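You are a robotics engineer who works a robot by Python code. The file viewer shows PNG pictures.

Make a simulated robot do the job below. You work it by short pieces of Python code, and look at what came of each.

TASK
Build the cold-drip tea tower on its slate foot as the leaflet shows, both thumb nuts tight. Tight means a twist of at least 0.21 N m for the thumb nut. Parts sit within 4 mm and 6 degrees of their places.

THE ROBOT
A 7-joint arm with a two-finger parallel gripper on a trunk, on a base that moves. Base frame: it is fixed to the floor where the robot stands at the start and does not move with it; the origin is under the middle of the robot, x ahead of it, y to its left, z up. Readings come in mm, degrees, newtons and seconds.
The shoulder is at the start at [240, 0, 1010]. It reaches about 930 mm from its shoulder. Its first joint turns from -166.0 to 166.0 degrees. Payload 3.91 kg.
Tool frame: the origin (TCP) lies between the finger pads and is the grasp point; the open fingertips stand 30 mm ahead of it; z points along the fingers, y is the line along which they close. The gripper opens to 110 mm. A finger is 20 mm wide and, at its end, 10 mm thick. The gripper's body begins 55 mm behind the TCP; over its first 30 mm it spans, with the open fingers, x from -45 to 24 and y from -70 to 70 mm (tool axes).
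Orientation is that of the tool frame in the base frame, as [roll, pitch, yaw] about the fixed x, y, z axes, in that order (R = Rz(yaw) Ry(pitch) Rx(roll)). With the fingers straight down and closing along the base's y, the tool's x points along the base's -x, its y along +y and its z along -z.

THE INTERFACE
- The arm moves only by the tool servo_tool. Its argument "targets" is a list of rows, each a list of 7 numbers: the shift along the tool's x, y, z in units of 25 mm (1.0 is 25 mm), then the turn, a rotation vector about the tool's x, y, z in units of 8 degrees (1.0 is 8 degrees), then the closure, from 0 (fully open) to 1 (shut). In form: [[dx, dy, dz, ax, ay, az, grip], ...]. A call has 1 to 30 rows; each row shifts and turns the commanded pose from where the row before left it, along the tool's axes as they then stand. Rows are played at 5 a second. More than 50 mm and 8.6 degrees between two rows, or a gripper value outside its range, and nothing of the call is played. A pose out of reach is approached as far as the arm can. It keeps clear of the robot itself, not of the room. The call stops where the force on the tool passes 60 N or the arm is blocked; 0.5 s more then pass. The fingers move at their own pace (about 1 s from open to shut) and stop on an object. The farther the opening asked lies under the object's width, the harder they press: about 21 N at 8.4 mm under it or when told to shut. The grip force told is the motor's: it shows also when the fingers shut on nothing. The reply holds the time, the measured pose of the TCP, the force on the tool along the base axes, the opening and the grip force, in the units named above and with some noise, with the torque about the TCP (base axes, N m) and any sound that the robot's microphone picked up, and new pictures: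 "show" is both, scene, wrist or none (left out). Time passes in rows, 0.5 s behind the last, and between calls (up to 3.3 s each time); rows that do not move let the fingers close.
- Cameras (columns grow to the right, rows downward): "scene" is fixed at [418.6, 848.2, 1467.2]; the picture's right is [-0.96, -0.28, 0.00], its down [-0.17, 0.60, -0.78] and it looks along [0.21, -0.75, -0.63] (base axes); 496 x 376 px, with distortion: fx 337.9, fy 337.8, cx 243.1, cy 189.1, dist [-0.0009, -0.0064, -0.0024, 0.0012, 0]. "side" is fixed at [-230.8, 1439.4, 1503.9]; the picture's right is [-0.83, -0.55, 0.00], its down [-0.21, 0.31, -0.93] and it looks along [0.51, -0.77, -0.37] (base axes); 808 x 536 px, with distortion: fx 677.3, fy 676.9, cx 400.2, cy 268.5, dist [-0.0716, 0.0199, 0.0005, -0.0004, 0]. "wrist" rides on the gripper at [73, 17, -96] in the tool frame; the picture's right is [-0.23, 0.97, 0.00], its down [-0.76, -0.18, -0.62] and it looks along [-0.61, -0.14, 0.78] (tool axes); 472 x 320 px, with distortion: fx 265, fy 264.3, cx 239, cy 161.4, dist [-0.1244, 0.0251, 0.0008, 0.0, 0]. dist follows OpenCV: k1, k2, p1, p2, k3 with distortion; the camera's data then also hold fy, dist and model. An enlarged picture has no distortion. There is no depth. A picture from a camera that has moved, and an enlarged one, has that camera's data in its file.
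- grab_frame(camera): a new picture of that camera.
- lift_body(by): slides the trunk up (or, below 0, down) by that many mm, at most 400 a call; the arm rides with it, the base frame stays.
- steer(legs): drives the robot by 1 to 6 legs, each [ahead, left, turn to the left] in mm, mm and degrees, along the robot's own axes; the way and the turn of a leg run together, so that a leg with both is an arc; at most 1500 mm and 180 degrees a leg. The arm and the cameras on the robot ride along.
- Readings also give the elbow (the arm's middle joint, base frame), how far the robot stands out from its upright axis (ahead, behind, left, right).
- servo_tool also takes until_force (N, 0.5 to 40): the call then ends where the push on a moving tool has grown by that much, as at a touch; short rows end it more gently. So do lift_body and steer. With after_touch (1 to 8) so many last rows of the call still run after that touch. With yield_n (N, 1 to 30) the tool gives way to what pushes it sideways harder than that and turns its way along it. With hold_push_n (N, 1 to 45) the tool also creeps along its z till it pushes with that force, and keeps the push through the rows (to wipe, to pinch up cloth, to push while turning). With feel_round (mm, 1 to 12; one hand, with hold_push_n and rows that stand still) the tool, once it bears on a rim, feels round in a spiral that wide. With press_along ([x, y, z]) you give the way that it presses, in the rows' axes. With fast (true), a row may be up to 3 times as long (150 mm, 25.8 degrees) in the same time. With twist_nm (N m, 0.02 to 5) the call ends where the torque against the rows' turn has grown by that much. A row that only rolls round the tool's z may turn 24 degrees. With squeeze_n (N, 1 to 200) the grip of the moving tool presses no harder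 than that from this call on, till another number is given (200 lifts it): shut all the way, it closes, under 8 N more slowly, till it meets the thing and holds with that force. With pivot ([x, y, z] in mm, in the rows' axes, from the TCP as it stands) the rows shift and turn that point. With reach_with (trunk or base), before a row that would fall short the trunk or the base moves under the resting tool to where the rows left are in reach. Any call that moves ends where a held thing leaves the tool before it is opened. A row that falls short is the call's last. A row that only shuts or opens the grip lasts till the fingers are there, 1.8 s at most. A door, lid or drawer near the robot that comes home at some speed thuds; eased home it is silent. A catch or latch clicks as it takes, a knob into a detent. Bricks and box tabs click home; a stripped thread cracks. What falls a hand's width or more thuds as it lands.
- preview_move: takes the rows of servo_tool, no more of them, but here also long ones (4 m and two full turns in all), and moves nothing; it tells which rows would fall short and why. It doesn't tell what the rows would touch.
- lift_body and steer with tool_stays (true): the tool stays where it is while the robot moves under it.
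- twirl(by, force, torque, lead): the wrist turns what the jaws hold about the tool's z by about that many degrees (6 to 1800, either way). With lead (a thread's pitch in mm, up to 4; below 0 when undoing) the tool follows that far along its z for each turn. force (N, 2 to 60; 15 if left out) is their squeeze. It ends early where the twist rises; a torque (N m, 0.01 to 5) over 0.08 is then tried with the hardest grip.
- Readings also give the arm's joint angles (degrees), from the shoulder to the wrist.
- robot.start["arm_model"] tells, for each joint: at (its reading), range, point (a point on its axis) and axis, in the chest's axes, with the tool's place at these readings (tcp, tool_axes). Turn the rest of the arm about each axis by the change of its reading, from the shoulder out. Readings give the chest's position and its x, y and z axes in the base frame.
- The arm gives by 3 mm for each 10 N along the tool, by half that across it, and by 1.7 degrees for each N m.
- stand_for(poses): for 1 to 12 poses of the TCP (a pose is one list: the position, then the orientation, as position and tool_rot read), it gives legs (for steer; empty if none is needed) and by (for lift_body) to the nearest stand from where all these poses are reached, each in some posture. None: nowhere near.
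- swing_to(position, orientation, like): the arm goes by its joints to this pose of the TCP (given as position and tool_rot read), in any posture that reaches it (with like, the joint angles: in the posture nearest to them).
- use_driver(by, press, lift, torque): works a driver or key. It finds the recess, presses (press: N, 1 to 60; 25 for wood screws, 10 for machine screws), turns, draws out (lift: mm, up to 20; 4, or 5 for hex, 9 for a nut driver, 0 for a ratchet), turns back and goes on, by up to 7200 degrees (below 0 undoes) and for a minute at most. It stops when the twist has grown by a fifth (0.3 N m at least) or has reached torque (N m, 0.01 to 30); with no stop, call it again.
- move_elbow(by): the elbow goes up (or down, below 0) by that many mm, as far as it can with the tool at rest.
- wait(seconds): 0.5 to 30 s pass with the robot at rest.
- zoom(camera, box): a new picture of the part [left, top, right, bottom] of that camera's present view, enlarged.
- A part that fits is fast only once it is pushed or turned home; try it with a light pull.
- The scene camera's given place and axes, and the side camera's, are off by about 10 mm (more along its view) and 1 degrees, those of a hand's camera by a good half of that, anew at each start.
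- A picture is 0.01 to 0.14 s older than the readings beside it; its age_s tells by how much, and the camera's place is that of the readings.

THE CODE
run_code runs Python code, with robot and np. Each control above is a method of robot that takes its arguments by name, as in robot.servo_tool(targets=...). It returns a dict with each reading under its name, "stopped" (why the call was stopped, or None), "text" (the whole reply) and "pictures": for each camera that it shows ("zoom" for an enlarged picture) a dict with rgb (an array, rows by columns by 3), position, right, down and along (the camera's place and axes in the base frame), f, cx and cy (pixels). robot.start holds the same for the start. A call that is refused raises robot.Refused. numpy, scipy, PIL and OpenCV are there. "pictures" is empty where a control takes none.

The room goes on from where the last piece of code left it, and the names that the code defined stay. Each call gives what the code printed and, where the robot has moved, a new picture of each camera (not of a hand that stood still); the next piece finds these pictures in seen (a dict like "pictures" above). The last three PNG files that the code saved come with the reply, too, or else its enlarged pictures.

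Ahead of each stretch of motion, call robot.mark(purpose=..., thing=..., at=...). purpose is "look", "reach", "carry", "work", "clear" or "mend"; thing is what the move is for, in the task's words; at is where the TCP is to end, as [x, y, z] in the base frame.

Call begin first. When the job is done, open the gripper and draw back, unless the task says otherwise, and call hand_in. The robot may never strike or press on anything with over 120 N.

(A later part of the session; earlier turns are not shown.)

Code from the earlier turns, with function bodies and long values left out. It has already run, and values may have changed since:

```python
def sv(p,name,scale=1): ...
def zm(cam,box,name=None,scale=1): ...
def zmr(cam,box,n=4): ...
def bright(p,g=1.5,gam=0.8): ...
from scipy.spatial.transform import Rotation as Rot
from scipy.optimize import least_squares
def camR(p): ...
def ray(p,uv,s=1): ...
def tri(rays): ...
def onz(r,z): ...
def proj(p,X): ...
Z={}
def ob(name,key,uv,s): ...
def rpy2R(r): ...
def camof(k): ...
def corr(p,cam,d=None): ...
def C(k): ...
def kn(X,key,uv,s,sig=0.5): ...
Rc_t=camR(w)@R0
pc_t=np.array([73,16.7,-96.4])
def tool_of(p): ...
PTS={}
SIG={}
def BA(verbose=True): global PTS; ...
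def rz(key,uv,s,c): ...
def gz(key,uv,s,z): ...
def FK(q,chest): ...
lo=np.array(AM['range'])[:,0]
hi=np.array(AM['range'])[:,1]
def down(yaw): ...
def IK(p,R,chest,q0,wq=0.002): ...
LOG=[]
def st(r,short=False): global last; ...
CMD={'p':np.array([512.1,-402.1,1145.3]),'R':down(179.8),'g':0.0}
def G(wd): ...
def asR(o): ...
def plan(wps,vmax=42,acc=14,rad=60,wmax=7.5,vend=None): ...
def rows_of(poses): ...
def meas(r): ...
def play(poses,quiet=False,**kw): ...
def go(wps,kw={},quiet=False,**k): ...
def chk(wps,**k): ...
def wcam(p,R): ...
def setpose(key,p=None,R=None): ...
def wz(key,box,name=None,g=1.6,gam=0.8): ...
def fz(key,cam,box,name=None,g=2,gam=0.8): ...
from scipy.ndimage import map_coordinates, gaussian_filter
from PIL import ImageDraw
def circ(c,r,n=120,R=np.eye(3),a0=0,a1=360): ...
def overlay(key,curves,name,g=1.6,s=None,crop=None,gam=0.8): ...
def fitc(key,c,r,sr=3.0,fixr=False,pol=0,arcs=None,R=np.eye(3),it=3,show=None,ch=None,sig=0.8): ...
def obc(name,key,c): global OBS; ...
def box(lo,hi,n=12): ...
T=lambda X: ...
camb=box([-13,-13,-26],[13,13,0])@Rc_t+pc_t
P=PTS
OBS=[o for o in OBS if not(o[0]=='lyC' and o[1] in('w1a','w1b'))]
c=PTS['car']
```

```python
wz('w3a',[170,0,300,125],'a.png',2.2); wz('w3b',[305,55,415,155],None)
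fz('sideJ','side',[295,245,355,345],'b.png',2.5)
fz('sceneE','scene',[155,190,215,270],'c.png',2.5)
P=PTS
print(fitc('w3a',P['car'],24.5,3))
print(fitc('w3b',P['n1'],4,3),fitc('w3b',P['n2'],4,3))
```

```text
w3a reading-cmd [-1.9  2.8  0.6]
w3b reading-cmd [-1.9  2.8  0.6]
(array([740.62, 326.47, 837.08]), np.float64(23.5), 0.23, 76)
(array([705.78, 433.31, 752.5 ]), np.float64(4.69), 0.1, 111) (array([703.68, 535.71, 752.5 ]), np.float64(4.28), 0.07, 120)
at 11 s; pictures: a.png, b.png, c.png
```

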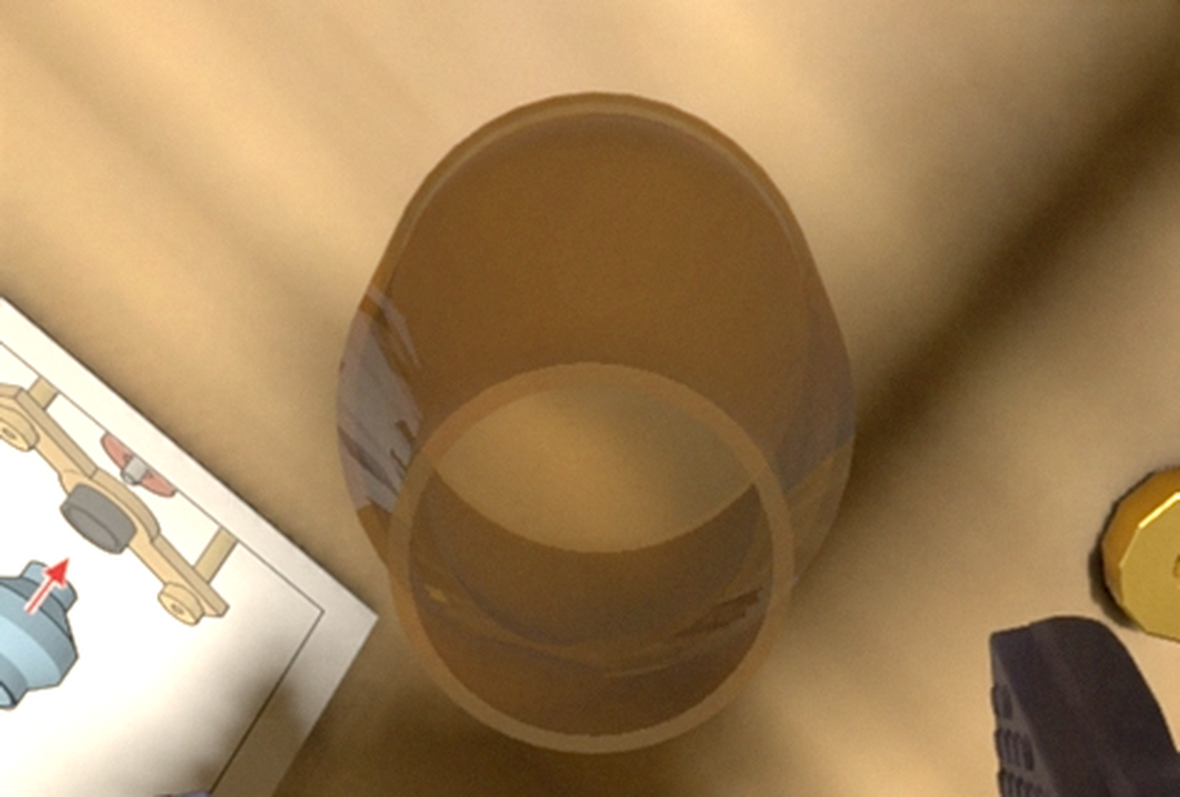

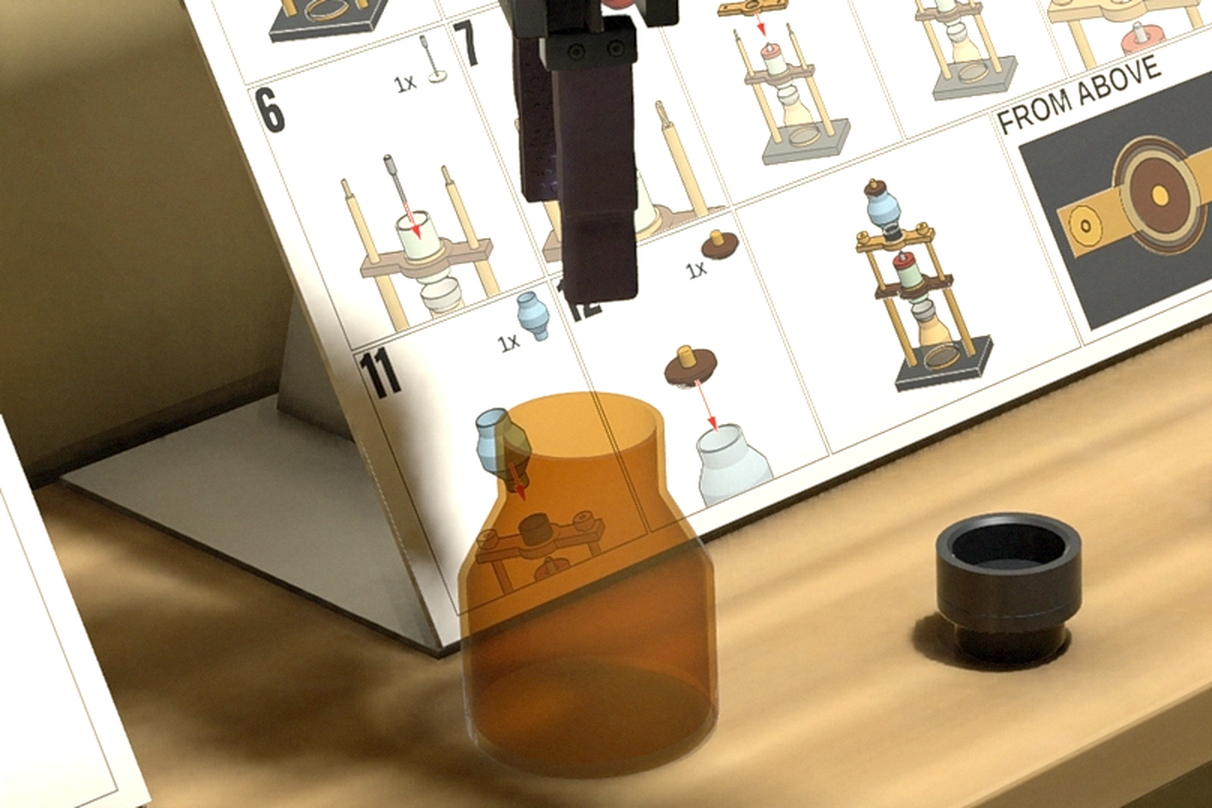

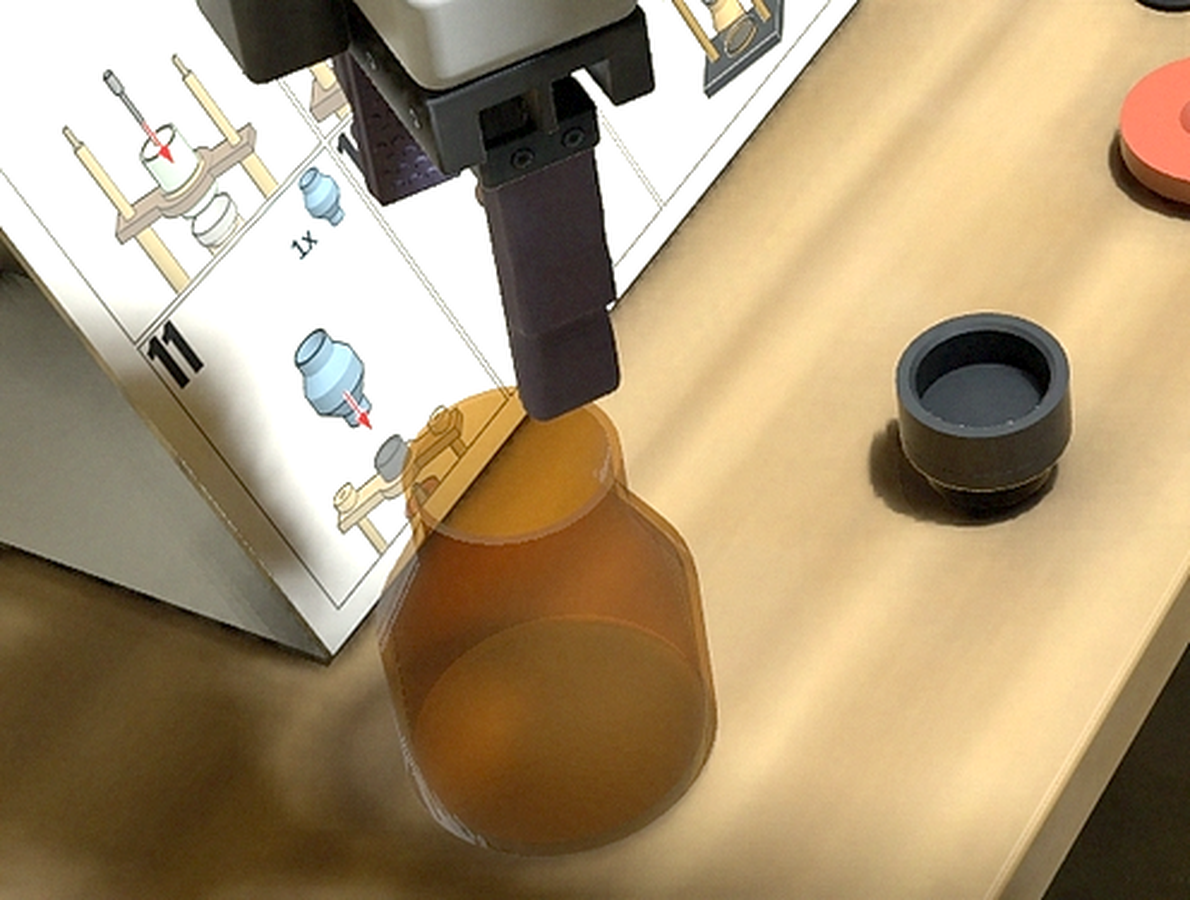

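```python
c0=onz(ray(C('w3a'),(591,560),2.5),837.1)
f1=fitc('w3a',c0,24.3,1.0);f2=fitc('w3a',c0,21.8,1.0,show='a.png');print(f1,f2)
obc('car','w3a',f1[0])
obc('n1','w3b',fitc('w3b',[705.8,433.3,752.5],4.5,1.5)[0]);obc('n2','w3b',fitc('w3b',[703.7,535.7,752.5],4.5,1.5)[0])
ob('lf2','w3a',(377,617),2.5)
f=fitc('sceneE',P['car'],24.3,1.5);print(f); obc('car','sceneE',f[0]); OBS=[o for o in OBS if not(o[0]=='car' and o[1]=='sceneC')]
SIG['car']=1
tip=T(np.array([[-10,-35.3,30]]))[0]
print(proj(C('sideJ'),tip)*1.5,proj(C('sceneE'),tip)*2.4)
kn(tip,'sideJ',(526,202),1.5,1.0);kn(tip,'sceneE',(383,206),2.4,1.0)
BA();
print('carafe',[rz('sideJ',uv,1.5,PTS['car']) for uv in [(497,425),(665,422),(499,497),(666,485),(457,580),(715,565),(466,720),(719,712)]])
```

```text
(array([740.72, 326.25, 837.1 ]), np.float64(23.5), 0.2, 78) (array([741.96, 326.98, 837.1 ]), np.float64(22.25), 0.03, 120)
(array([739.64, 327.47, 837.08]), np.float64(24.81), 0.07, 98)
[[520.45 199.82]] [[372.25 205.77]]
cost 24.177597477612302 139
scene [ -3.46   2.19 -11.84   0.79  -0.45  -0.6 ] [2.13 2.2  2.37 0.11 0.12 0.1 ]
side [-5.07  1.14  2.56 -0.01  0.1   0.31] [3.85 3.91 4.46 0.13 0.12 0.1 ]
wrist [ 0.29 -1.14  1.02  0.05 -0.28  0.42] [0.45 0.45 0.67 0.13 0.13 0.09]
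call [677.4   7.3 755.8] [0.8 1.  0.9] [0.2, 0.3, 0.2, 0.4]
car [741.5 326.8 835.6] [0.6 0.6 1. ] [0.5, 0.3, 0.2]
fFar [ 706.6 -331.7  757.9] [1.3 1.3 1.2] [0.8, 0.8, 0.4, 0.4]
fL [ 747.1 -117.4  757.7] [1.1 1.2 1.1] [0.3, 0.4, 0.3, 0.5]
fR [ 571.7 -307.1  757.5] [1.2 1.1 1.1] [1.1, 0.5, 0.5, 1.0]
filt [ 812.9 -507.5  830. ] [1.6 1.8 1.7] [0.2, 0.5, 0.1, 0.3]
fun [ 705.4 -506.7  760.7] [1.5 1.6 1.7] [0.0, 0.4, 0.5]
globe [ 767.2 -631.9  833.5] [1.8 2.5 1.9] [0.3, 0.2, 0.6, 0.5]
green [ 613.  -636.6  813.3] [1.8 2.7 2.5] [0.1, 0.1]
knob [ 694.5 -387.8  761.5] [1.1 1.  1.2] [0.4, 0.9, 0.4, 0.1, 0.3]
lf1 [810.1 444.5 742.9] [1.5 1.4 1.6] [0.3, 0.3]
lf2 [805.7 321.7 742.9] [1.1 0.9 1.5] [0.6, 0.6, 0.3]
lyA [ 818.5 -224.2  749.1] [1.  1.1 1.1] [0.1, 0.3, 0.6]
lyB [ 803.1 -379.6  749.1] [1.2 1.1 1.1] [0.2, 0.4, 0.3, 0.2]
lyC [ 810.8 -301.8  749.1] [1.1 1.1 1.1] [0.3, 0.5]
n1 [705.5 432.9 752.8] [0.7 0.7 1. ] [0.1, 0.2, 0.3]
n2 [703.3 535.5 752.8] [0.8 0.9 1. ] [0.2, 0.1, 0.3]
red [643.3  82.  753.9] [0.8 1.  1. ] [0.1, 0.1, 0.1]
ring [ 659.3 -211.5  766.4] [0.8 0.8 1. ] [1.8, 0.2, 0.4, 0.5]
shL [ 674.1 -134.5  907.4] [0.7 0.7 0.8] [0.0, 0.3, 1.5, 0.4]
shR [ 645.  -287.8  907.3] [0.8 0.7 0.9] [0.6, 0.1, 0.1]
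topL [ 674.1 -134.5 1029.5] [0.7 0.7 0.9] [0.1, 0.3, 0.2, 0.2, 0.3]
topR [ 645.1 -287.7 1029.5] [0.8 0.8 0.9] [0.1, 0.1, 0.6]
tyA [ 578.8 -395.7  758.9] [1.1 0.9 1.1] [0.1, 0.2, 0.5, 0.2]
tyB [ 556.8 -550.2  758.9] [1.2 1.2 1.1] [0.2, 0.2, 0.3, 0.2]
tyC [ 567.2 -472.4  758.8] [1.2 1.1 1.1] [0.4, 0.4, 0.3, 0.6]
valve [668.9 213.3 771.8] [0.8 1.  1. ] [0.3, 0.3, 0.3]
known [[-0.1, 0.0], [0.1, -0.3], [-0.1, -0.2], [0.3, 0.2], [-0.1, -0.4], [-0.8, -0.0]]
carafe [(-24.3, 837.2), (24.7, 835.6), (-24.8, 813.9), (24.4, 815.1), (-38.3, 787.7), (38.0, 788.4), (-37.8, 741.1), (37.8, 739.2)]
at 11 s; pictures: a.png
```

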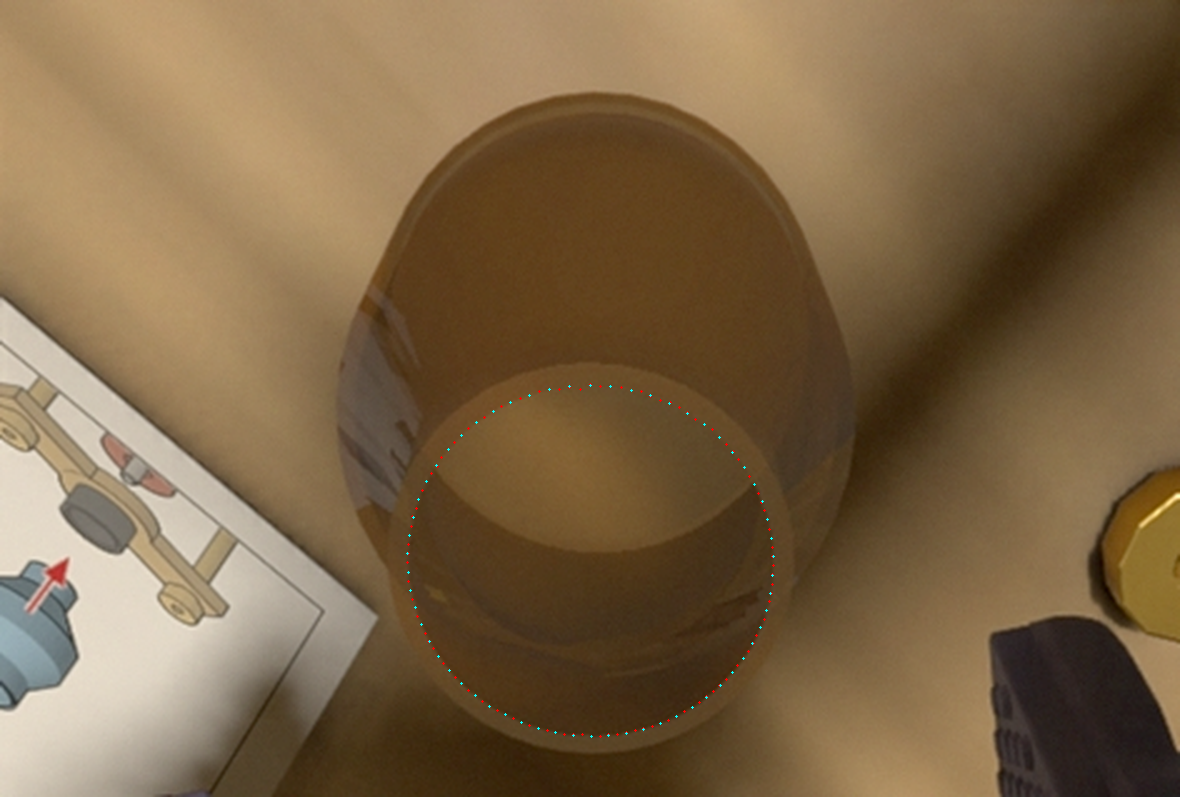

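```python
obc('car','w3a',fitc('w3a',onz(ray(C('w3a'),(591,560),2.5),835.8),22.3,1.0)[0])
OBS=[o for o in OBS if not((o[0]=='ring' and o[1]=='sideA') or (o[0]=='shL' and o[1]=='w1b'))]
BA(False); c=PTS['car']; print(c,PTS['ring'],PTS['topL'],PTS['topR'])
def grip(wd,n=1,**kw):
    return play([(CMD['p'],CMD['R'],G(wd))]*n,quiet=True,**kw)
go([((c[0],c[1],890),229,70),((c[0],c[1],847.5),229,68)],vmax=25,acc=10,quiet=True)
grip(36)
wz('w4a',[150,40,330,200],'a.png',2.2)
fz('sideK','side',[295,265,355,345],'b.png',2.5)
```

```text
[742.03 327.29 836.05] [ 659.86 -211.16  767.74] [ 674.46 -134.54 1029.49] [ 645.41 -287.56 1029.49]
[741.8, 327.3, 847.9] [-179.8, -0.2, -130.9] F [0.4, -0.1, 0.7] T [-0.01, 0.0, -0.01] w 67.7 0.1 stopped: None
  err [-0.2  0.   0.4] [-0.28 -0.02  0.1 ]
[741.8, 327.3, 848.0] [-179.8, -0.2, -130.9] F [0.2, 0.2, -0.1] T [-0.01, 0.0, 0.02] w 35.7 0.0 stopped: None
  err [-0.2  0.   0.5] [-0.28 -0.02  0.1 ]
w4a reading-cmd [-2.3  3.1  0.7]
at 13 s; pictures: scene, wrist, side, a.png, b.png
```

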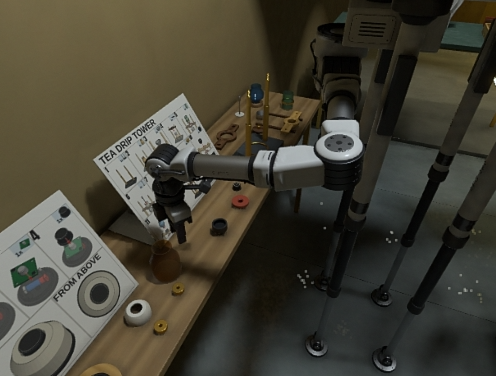

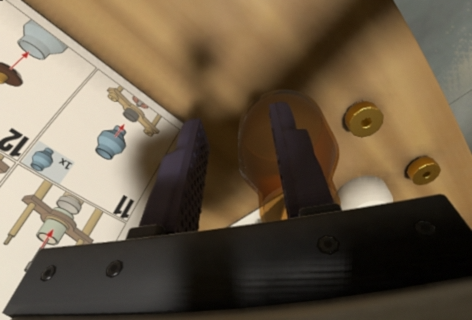

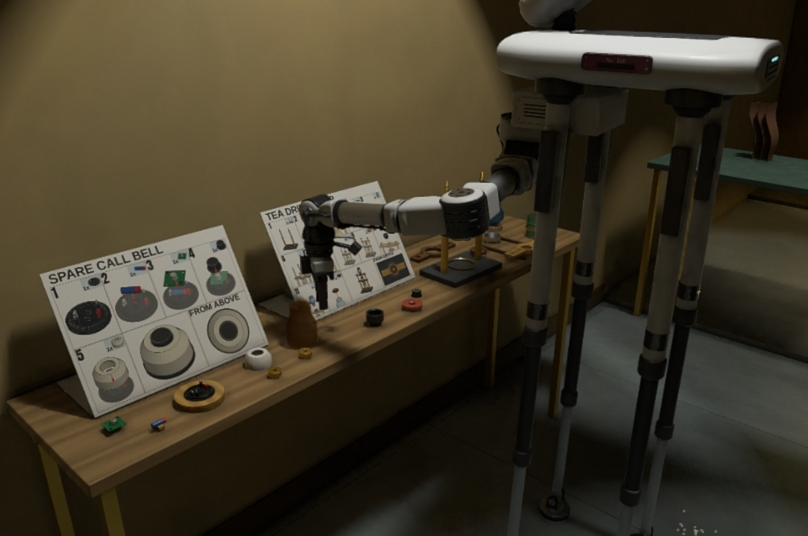

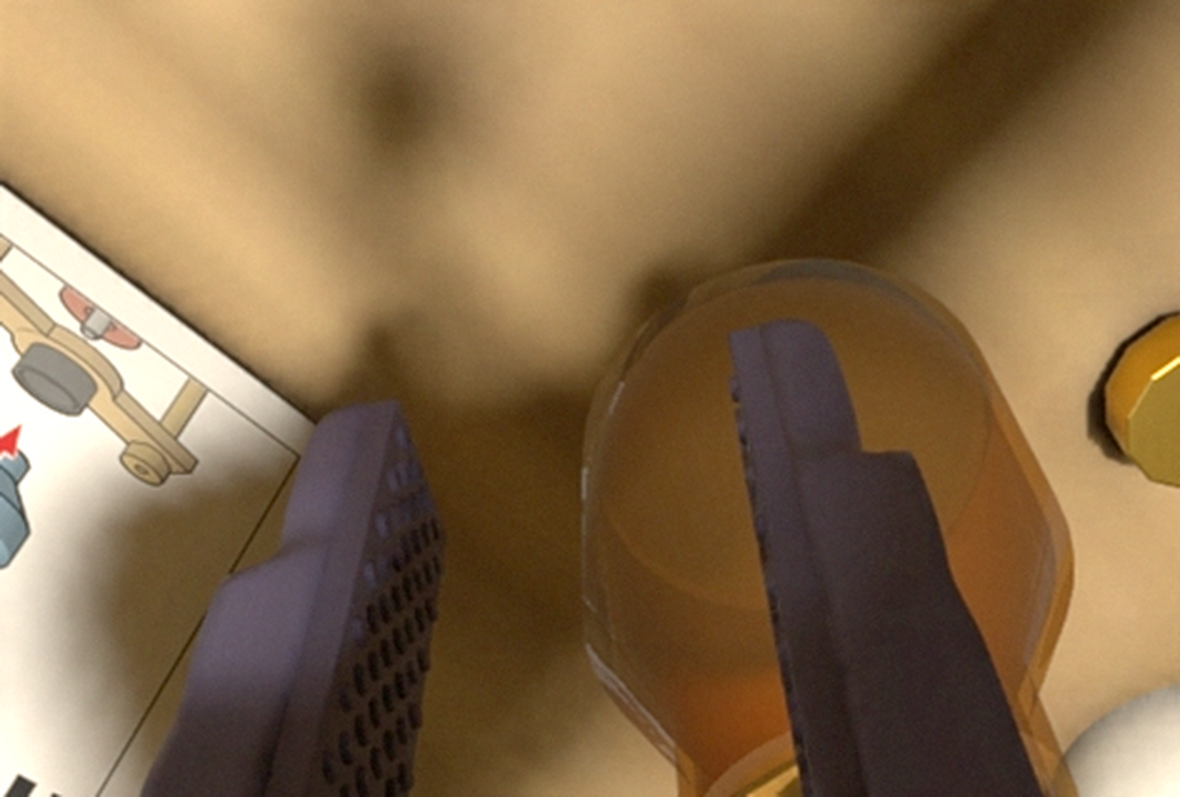

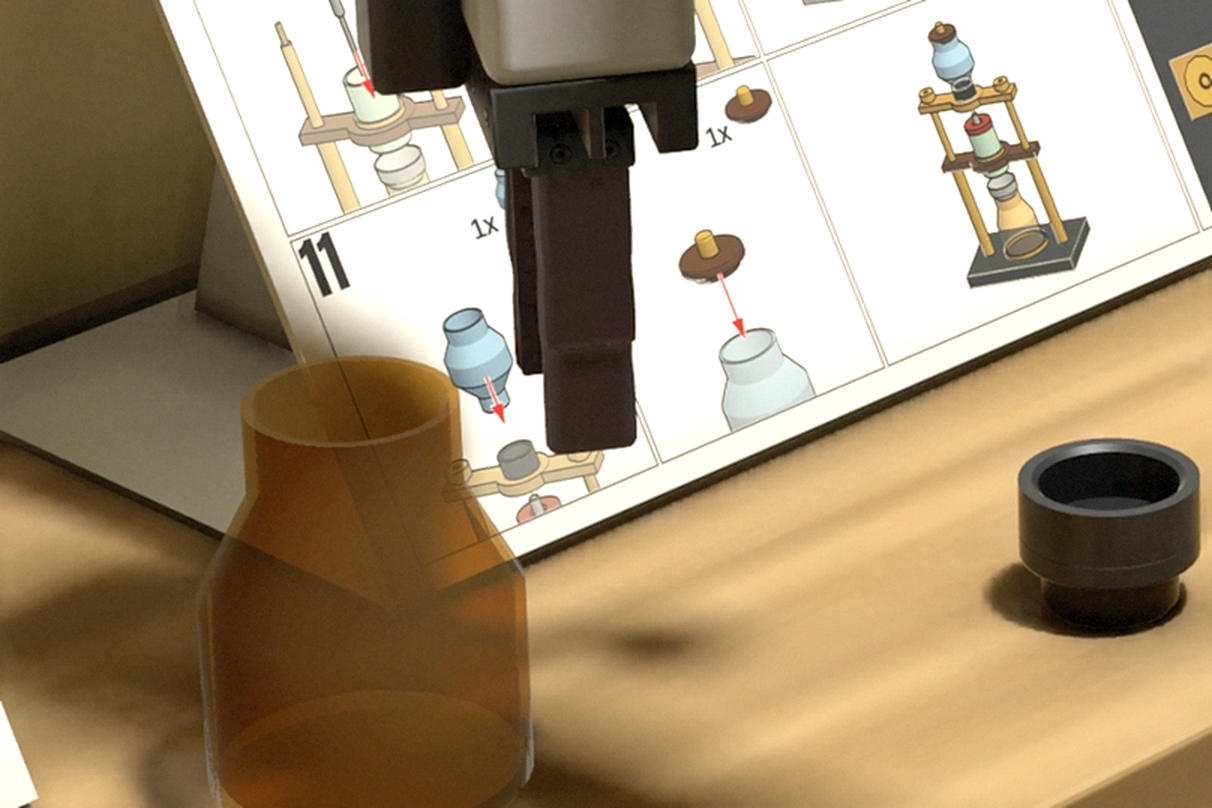

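```python
print(LOG[-2]['text']);print(LOG[-1]['text'])
fz('sideL','side',[272,285,332,365],'a.png',2.5)
fz('sceneF','scene',[135,230,195,300],'b.png',2.5)
wz('w4b',[215,75,455,235],'c.png',2.2)
X=gz('sideK',(350,400),1.5,836);print(X)
print(fitc('sideK',X,24.7,2),fitc('sideL',X,24.7,2),fitc('sceneF',X,24.7,4))
```

```text
time_s: 12.4
position: [741.8, 327.3, 847.9]
tool_rot: [-179.8, -0.2, -130.9]
ft_force: [0.4, -0.1, 0.7]
wrist_torque: [-0.01, 0.0, -0.01]
gripper_width: 67.7
grasp_force: 0.1
joint angles: [-100.5, 84.7, 98.1, 100.5, 96.5, 83.1, 130.1]
elbow: [384.3, 296.7, 1099.1]
joints allow a turn about the tool's z of: [40.0, -310.0]
trunk travel left (down, up): [-654.0, 28.0]
robot x, y, heading: [177.3, -60.5, -0.2]
stands out: [624.0, 340.0, 445.0, 340.0]
chest position: [314.5, -59.3, 1138.6]
chest axes: [[1.0, -0.0015, 0.0], [0.0015, 1.0, 0.0], [0.0, 0.0, 1.0]]
time_s: 13.4
position: [741.8, 327.3, 848.0]
tool_rot: [-179.8, -0.2, -130.9]
ft_force: [0.2, 0.2, -0.1]
mean force: [-0.02, 0.4, -0.03]
wrist_torque: [-0.01, 0.0, 0.02]
gripper_width: 35.7
grasp_force: 0.0
joint angles: [-100.5, 84.7, 98.1, 100.5, 96.5, 83.1, 130.1]
elbow: [384.3, 296.7, 1099.1]
joints allow a turn about the tool's z of: [40.0, -310.0]
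trunk travel left (down, up): [-654.0, 28.0]
robot x, y, heading: [177.3, -60.5, -0.2]
stands out: [624.0, 340.0, 445.0, 340.0]
chest position: [314.5, -59.3, 1138.6]
chest axes: [[1.0, -0.0015, 0.0], [0.0015, 1.0, 0.0], [0.0, 0.0, 1.0]]
w4b reading-cmd [-2.3  3.1  0.7]
[759.01 386.34 836.  ]
(array([758.96, 386.58, 836.  ]), np.float64(24.91), 0.09, 102) (array([758.86, 386.7 , 836.  ]), np.float64(24.94), 0.1, 102) (array([758.65, 386.53, 836.  ]), np.float64(24.92), 0.05, 112)
at 13 s; pictures: a.png, b.png, c.png
```

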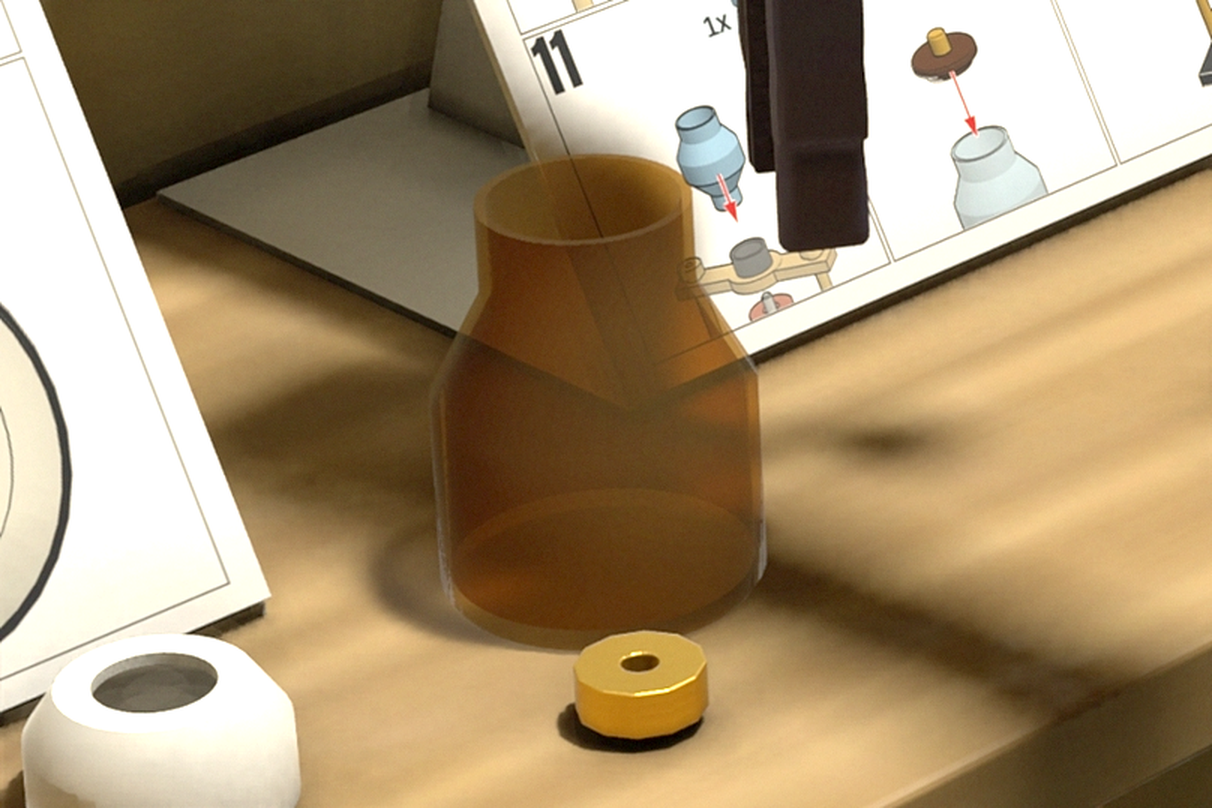

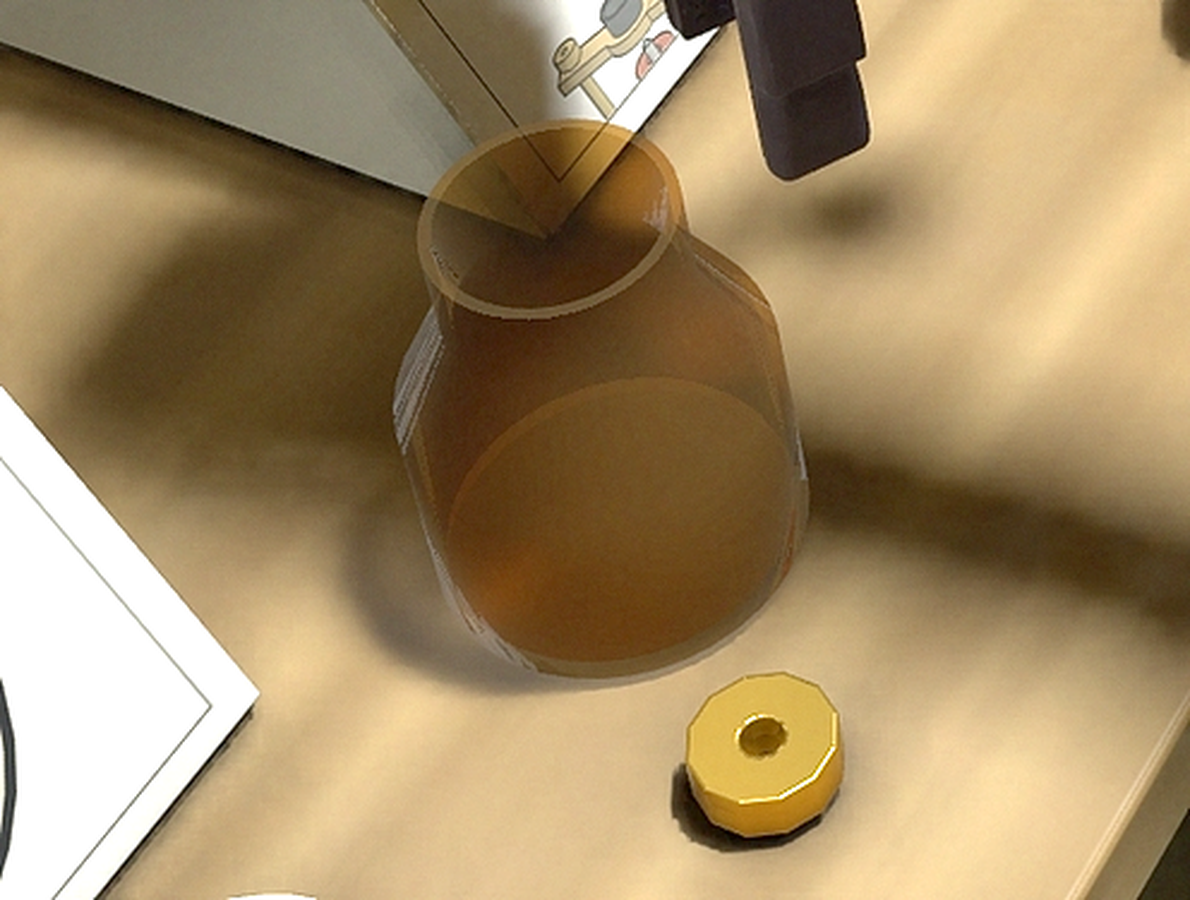

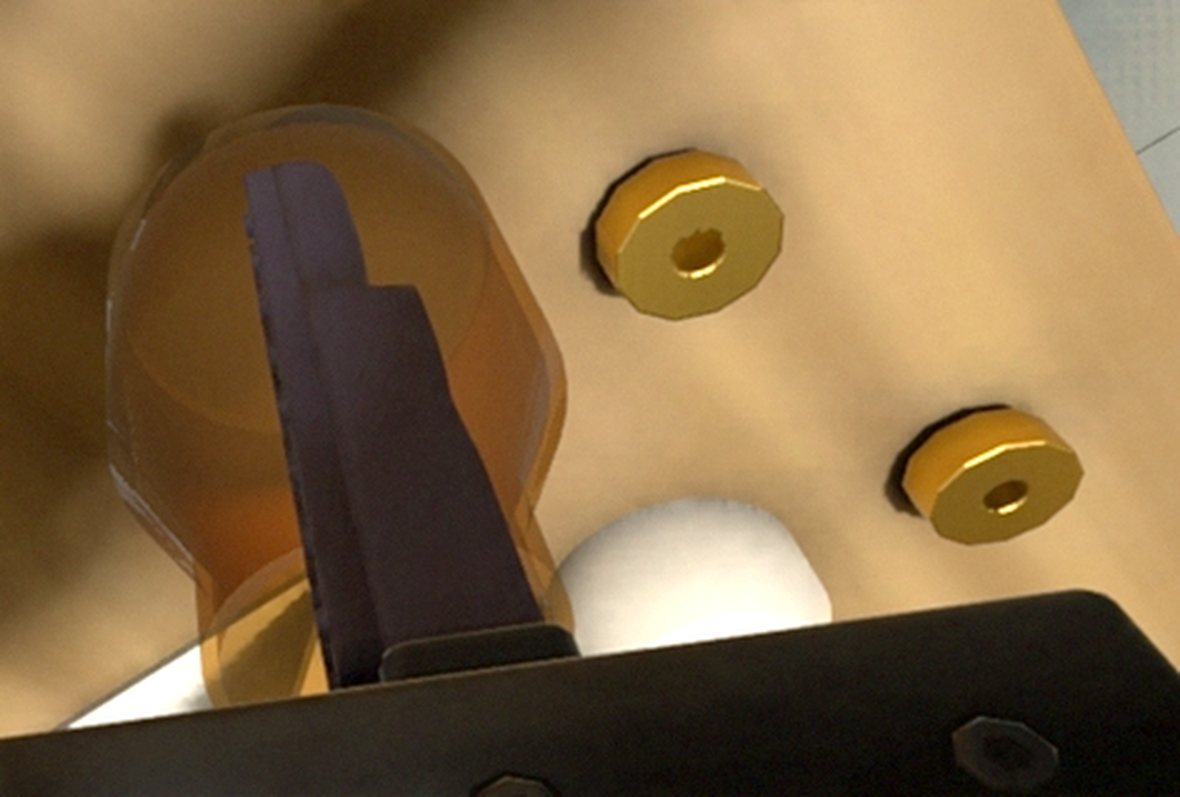

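```python
robot.mark(purpose='mend',thing='carafe',at=[758.8,386.6,847.5])
go([((742,327.3,895),229,60),((758.8,386.6,895),229,72),((758.8,386.6,847.5),229,70)],vmax=25,acc=10,rad=18,quiet=True)
wz('w5a',[150,40,330,200],'a.png',2.2)
print(fitc('w5a',[758.8,386.6,836],22.3,2))
```

```text
[756.9, 387.0, 848.2] [-179.9, -0.2, -130.8] F [-0.5, 1.2, 0.8] T [0.02, 0.02, 0.0] w 70.0 0.1 stopped: None
  err [-1.9  0.4  0.7] [-0.22  0.06  0.2 ]
w5a reading-cmd [-1.9  2.4 -0.7]
(array([759.12, 387.03, 836.  ]), np.float64(22.48), 0.03, 115)
at 16 s; pictures: scene, wrist, side, a.png
```

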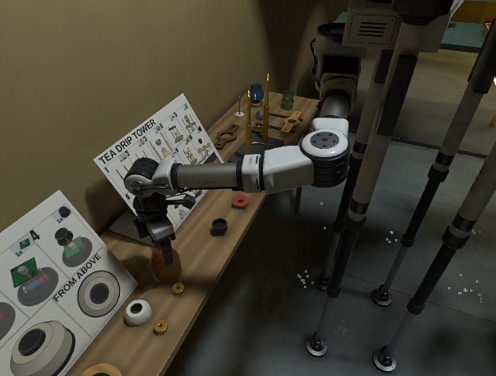

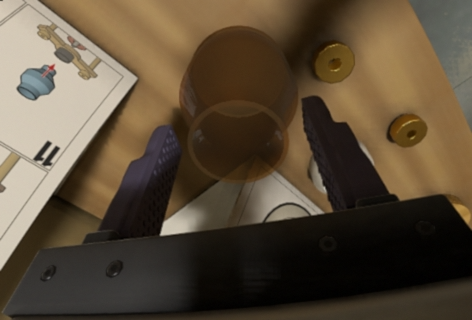

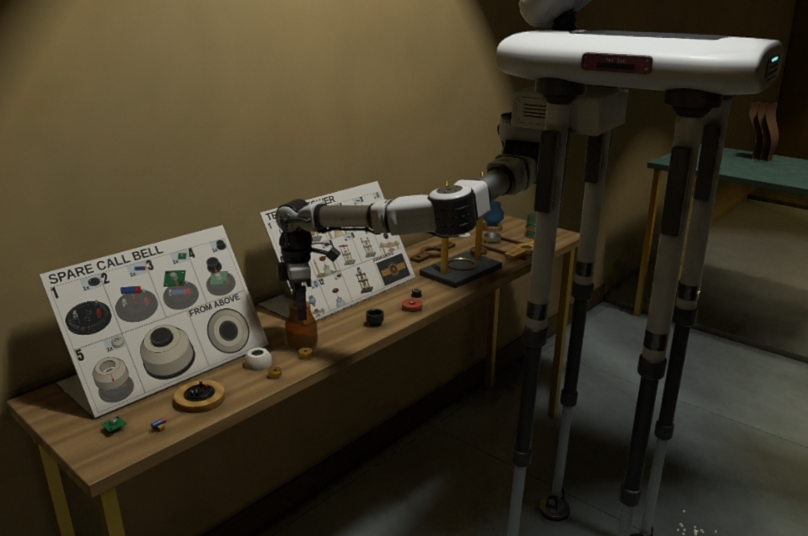

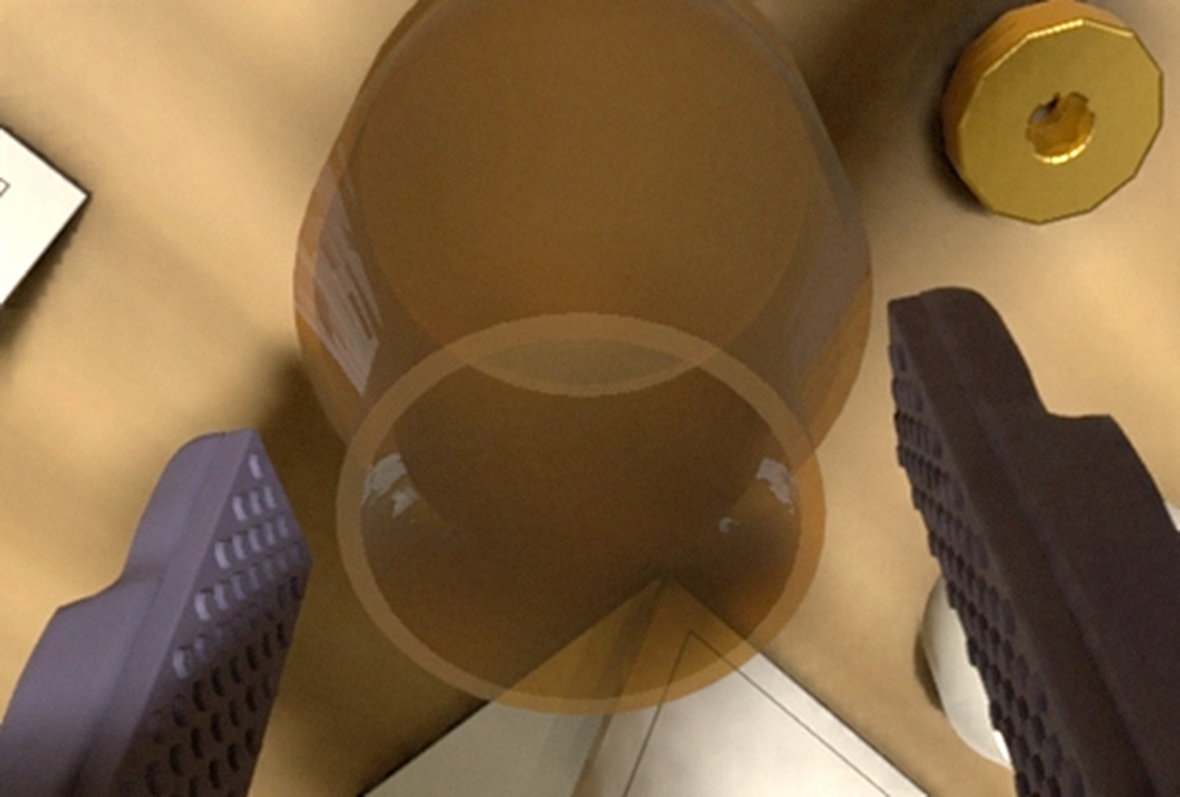

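```python
robot.mark(purpose='reach',thing='carafe',at=[758.8,386.6,847.5])
grip(36)
wz('w5b',[150,20,330,200],'a.png',2.2)
def inhand(c): return ((np.array(c)-CMD['p'])@CMD['R']).round(2)
f=fitc('w5b',[758.8,386.6,836],22.4,1.5);print(f,inhand(f[0]))
CHEST=np.array([314.2,-60,1139.0])
def simq(poses,q):
    q=np.array(q,float);out=[]
    for p,R,g in poses:
        for it in range(4):
            Pn,Rt,ax=FK(q,CHEST)
            J=np.array([np.r_[np.cross(ax[i],Pn[-1]-Pn[i]),200*ax[i]] for i in range(7)]).T
            e=np.r_[p-Pn[-1],200*Rot.from_matrix(R@Rt.T).as_rotvec()]
            Wt=np.ones(7)
            dq=np.degrees(J.T@np.linalg.solve(J@J.T+1e-2*np.eye(6),e))
            bad=(q+dq>hi)|(q+dq<lo)
            if bad.any():
                J[:,bad]=0; dq=np.degrees(J.T@np.linalg.solve(J@J.T+10*np.eye(6),e))
            q=np.clip(q+dq,lo,hi)
        out.append(q.copy())
    return np.array(out)
sv_=dict(CMD)
CMD.update(p=np.array([512.1,-402.1,1145.3]),R=down(179.8))
print(simq(plan([((632,-215,1145),194,110)]),[7.7,108.3,64.4,121.4,60.6,100.8,44.0])[-1])
CMD.update(p=np.array([632,-215,1145.]),R=down(194))
print(simq(plan([((712,-20,1120),208,90),((738,302,985),227,72),((738,327,925),229,70)],rad=[140,50]),[-38.9,107.0,54.6,134.8,52.6,100.9,60.9])[-1])
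CMD.update(sv_)
wp=[((758.8,386.6,960),229),((720,60,1175),230),((659.9,-211.1,1185),231),((659.9,-211.1,900),231)]
ps=plan(wp,rad=[70,150,45]);Q=simq(ps,last['joint angles'])
for (p,R,g),q in list(zip(ps,Q))[::2]: print(p.round(),q.round(),FK(q,CHEST)[0][3].round())
```

```text
[756.8, 387.0, 848.2] [-179.9, -0.2, -130.8] F [-1.4, 0.2, -0.7] T [-0.02, -0.03, 0.01] w 48.9 20.8 stopped: None
  err [-2.   0.4  0.7] [-0.22  0.06  0.2 ]
w5b reading-cmd [-2.   2.4 -0.8]
(array([759.54, 386.91, 836.  ]), np.float64(22.48), 0.05, 114) [-0.72 -0.36 11.5 ]
[-29.58  94.82  50.35 135.03  56.42 112.94  51.79]
[-99.87  73.65  77.84 102.73 103.78 105.02 131.72]
[759. 387. 855.] [-96.  86.  97.  87.  94.  83. 139.] [ 411.  300. 1107.]
[759. 385. 909.] [-97.  90.  93.  89.  90.  87. 139.] [ 407.  302. 1134.]
[754. 350. 981.] [-98.  95.  88.  96.  85.  92. 133.] [ 397.  300. 1171.]
[ 747.  284. 1027.] [-100.   98.   83.  106.   80.   95.  123.] [ 387.  296. 1197.]
[ 739.  217. 1072.] [-100.  102.   76.  115.   73.   97.  113.] [ 388.  291. 1224.]
[ 730.  149. 1115.] [-98. 107.  70. 120.  65.  98. 103.] [ 401.  282. 1255.]
[ 719.   76. 1149.] [-94. 112.  63. 125.  57.  98.  92.] [ 421.  270. 1287.]
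[ 705.   -1. 1171.] [-89. 118.  58. 128.  49.  95.  81.] [ 450.  249. 1323.]
[ 689.  -80. 1180.] [-79. 121.  55. 130.  44.  93.  67.] [ 500.  226. 1343.]
[ 671. -159. 1183.] [-62. 122.  55. 129.  44.  93.  50.] [ 579.  188. 1345.]
[ 660. -211. 1139.] [-50. 122.  62. 133.  49.  86.  40.] [ 627.  149. 1343.]
[ 660. -211. 1058.] [-48. 120.  74. 140.  59.  77.  37.] [ 645.  144. 1329.]
[ 660. -211.  977.] [-42. 119.  90. 144.  72.  67.  31.] [ 672.  127. 1311.]
[ 660. -211.  920.] [-37. 116. 102. 144.  84.  62.  26.] [ 696.  110. 1288.]
[ 660. -211.  900.] [-35. 114. 106. 144.  88.  61.  24.] [ 706.  104. 1277.]
at 17 s; pictures: scene, wrist, side, a.png
```

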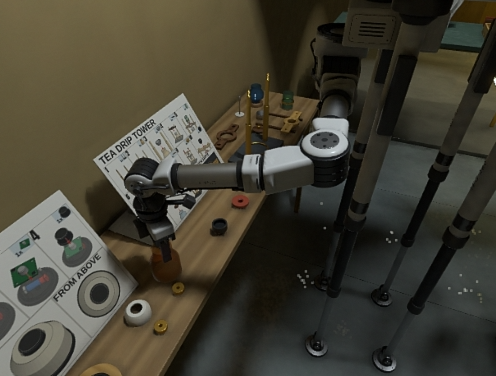

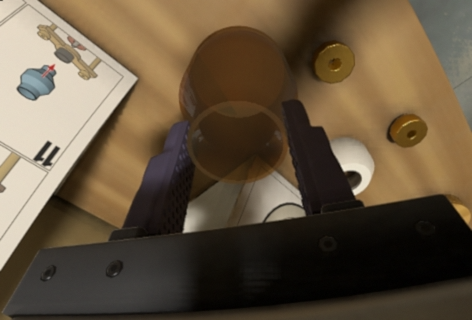

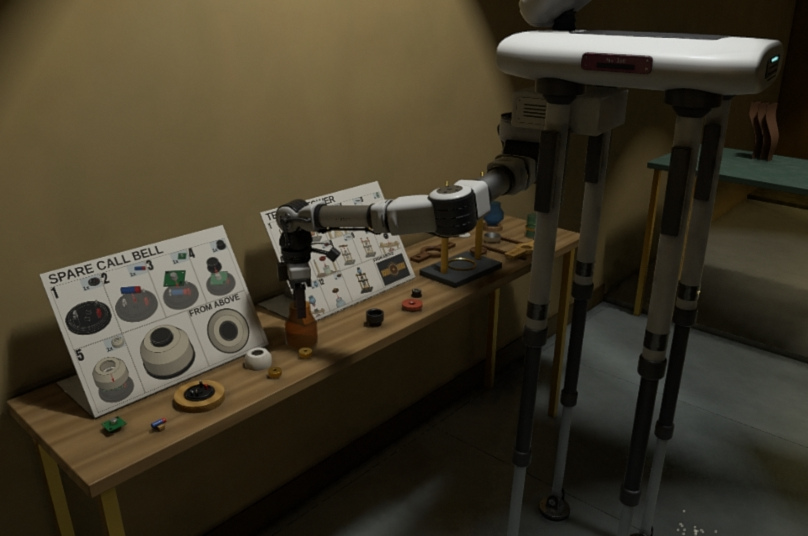

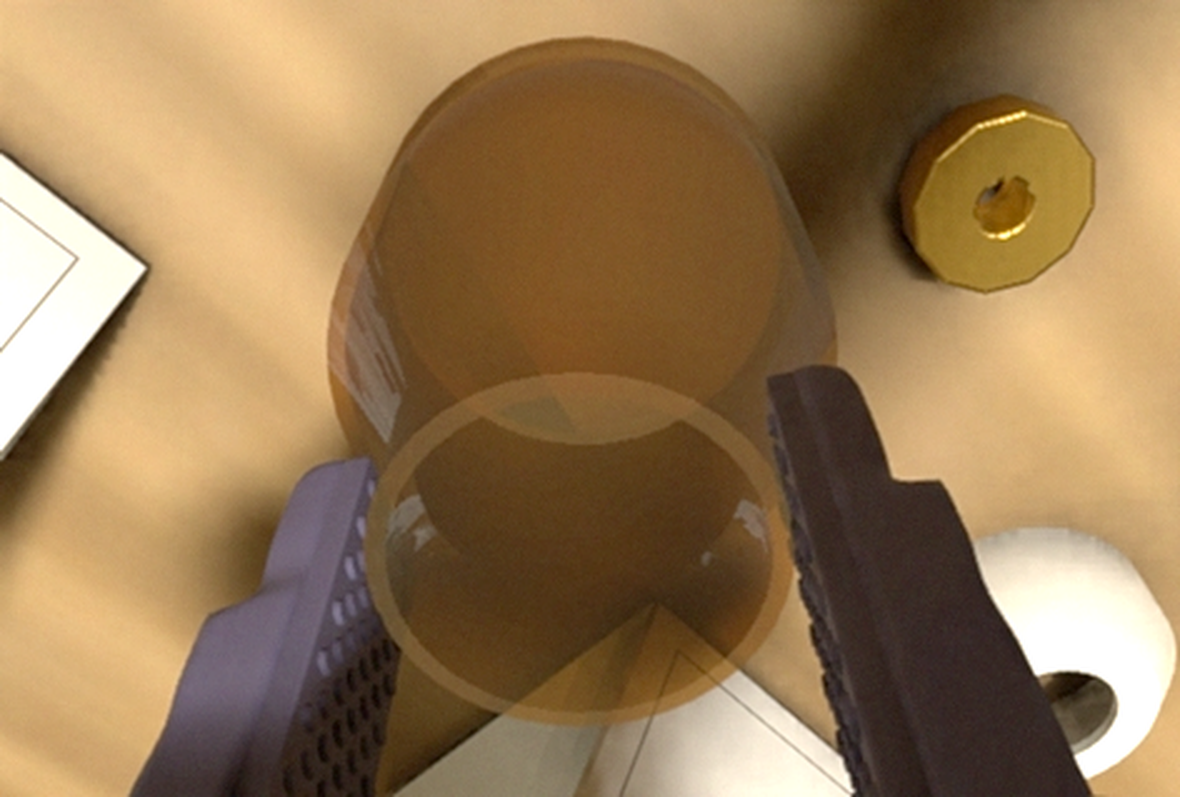

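```python
AX=np.array([659.9,-211.1])
robot.mark(purpose='carry',thing='carafe',at=[659.9,-211.1,866])
go([((758.8,386.6,960),229),((720,60,1180),230),((659.9,-211.1,1185),232),((659.9,-211.1,1060),232)],rad=[70,150,30])
wz('w6a',[130,0,350,200],'a.png',2.0)
```

```text
time_s: 22.1
position: [660.1, -210.5, 1060.1]
tool_rot: [179.9, 0.1, -127.9]
ft_force: [0.7, 0.2, -1.2]
wrist_torque: [0.0, 0.01, 0.04]
gripper_width: 48.9
grasp_force: 21.3
joint angles: [-43.8, 108.1, 70.7, 139.5, 63.8, 88.3, 29.4]
elbow: [680.9, 150.0, 1261.5]
joints allow a turn about the tool's z of: [150.0, -210.0]
trunk travel left (down, up): [-654.0, 28.0]
robot x, y, heading: [177.3, -60.5, -0.2]
stands out: [581.0, 340.0, 340.0, 340.0]
chest position: [314.5, -59.3, 1138.3]
chest axes: [[1.0, -0.0015, 0.0], [0.0015, 1.0, 0.0], [0.0, 0.0, 1.0]]
  err [0.2 0.6 0.1] [0.14 0.02 0.1 ]
w6a reading-cmd [ 0.9  1.3 -0.9]
at 22 s; pictures: scene, wrist, side, a.png
```

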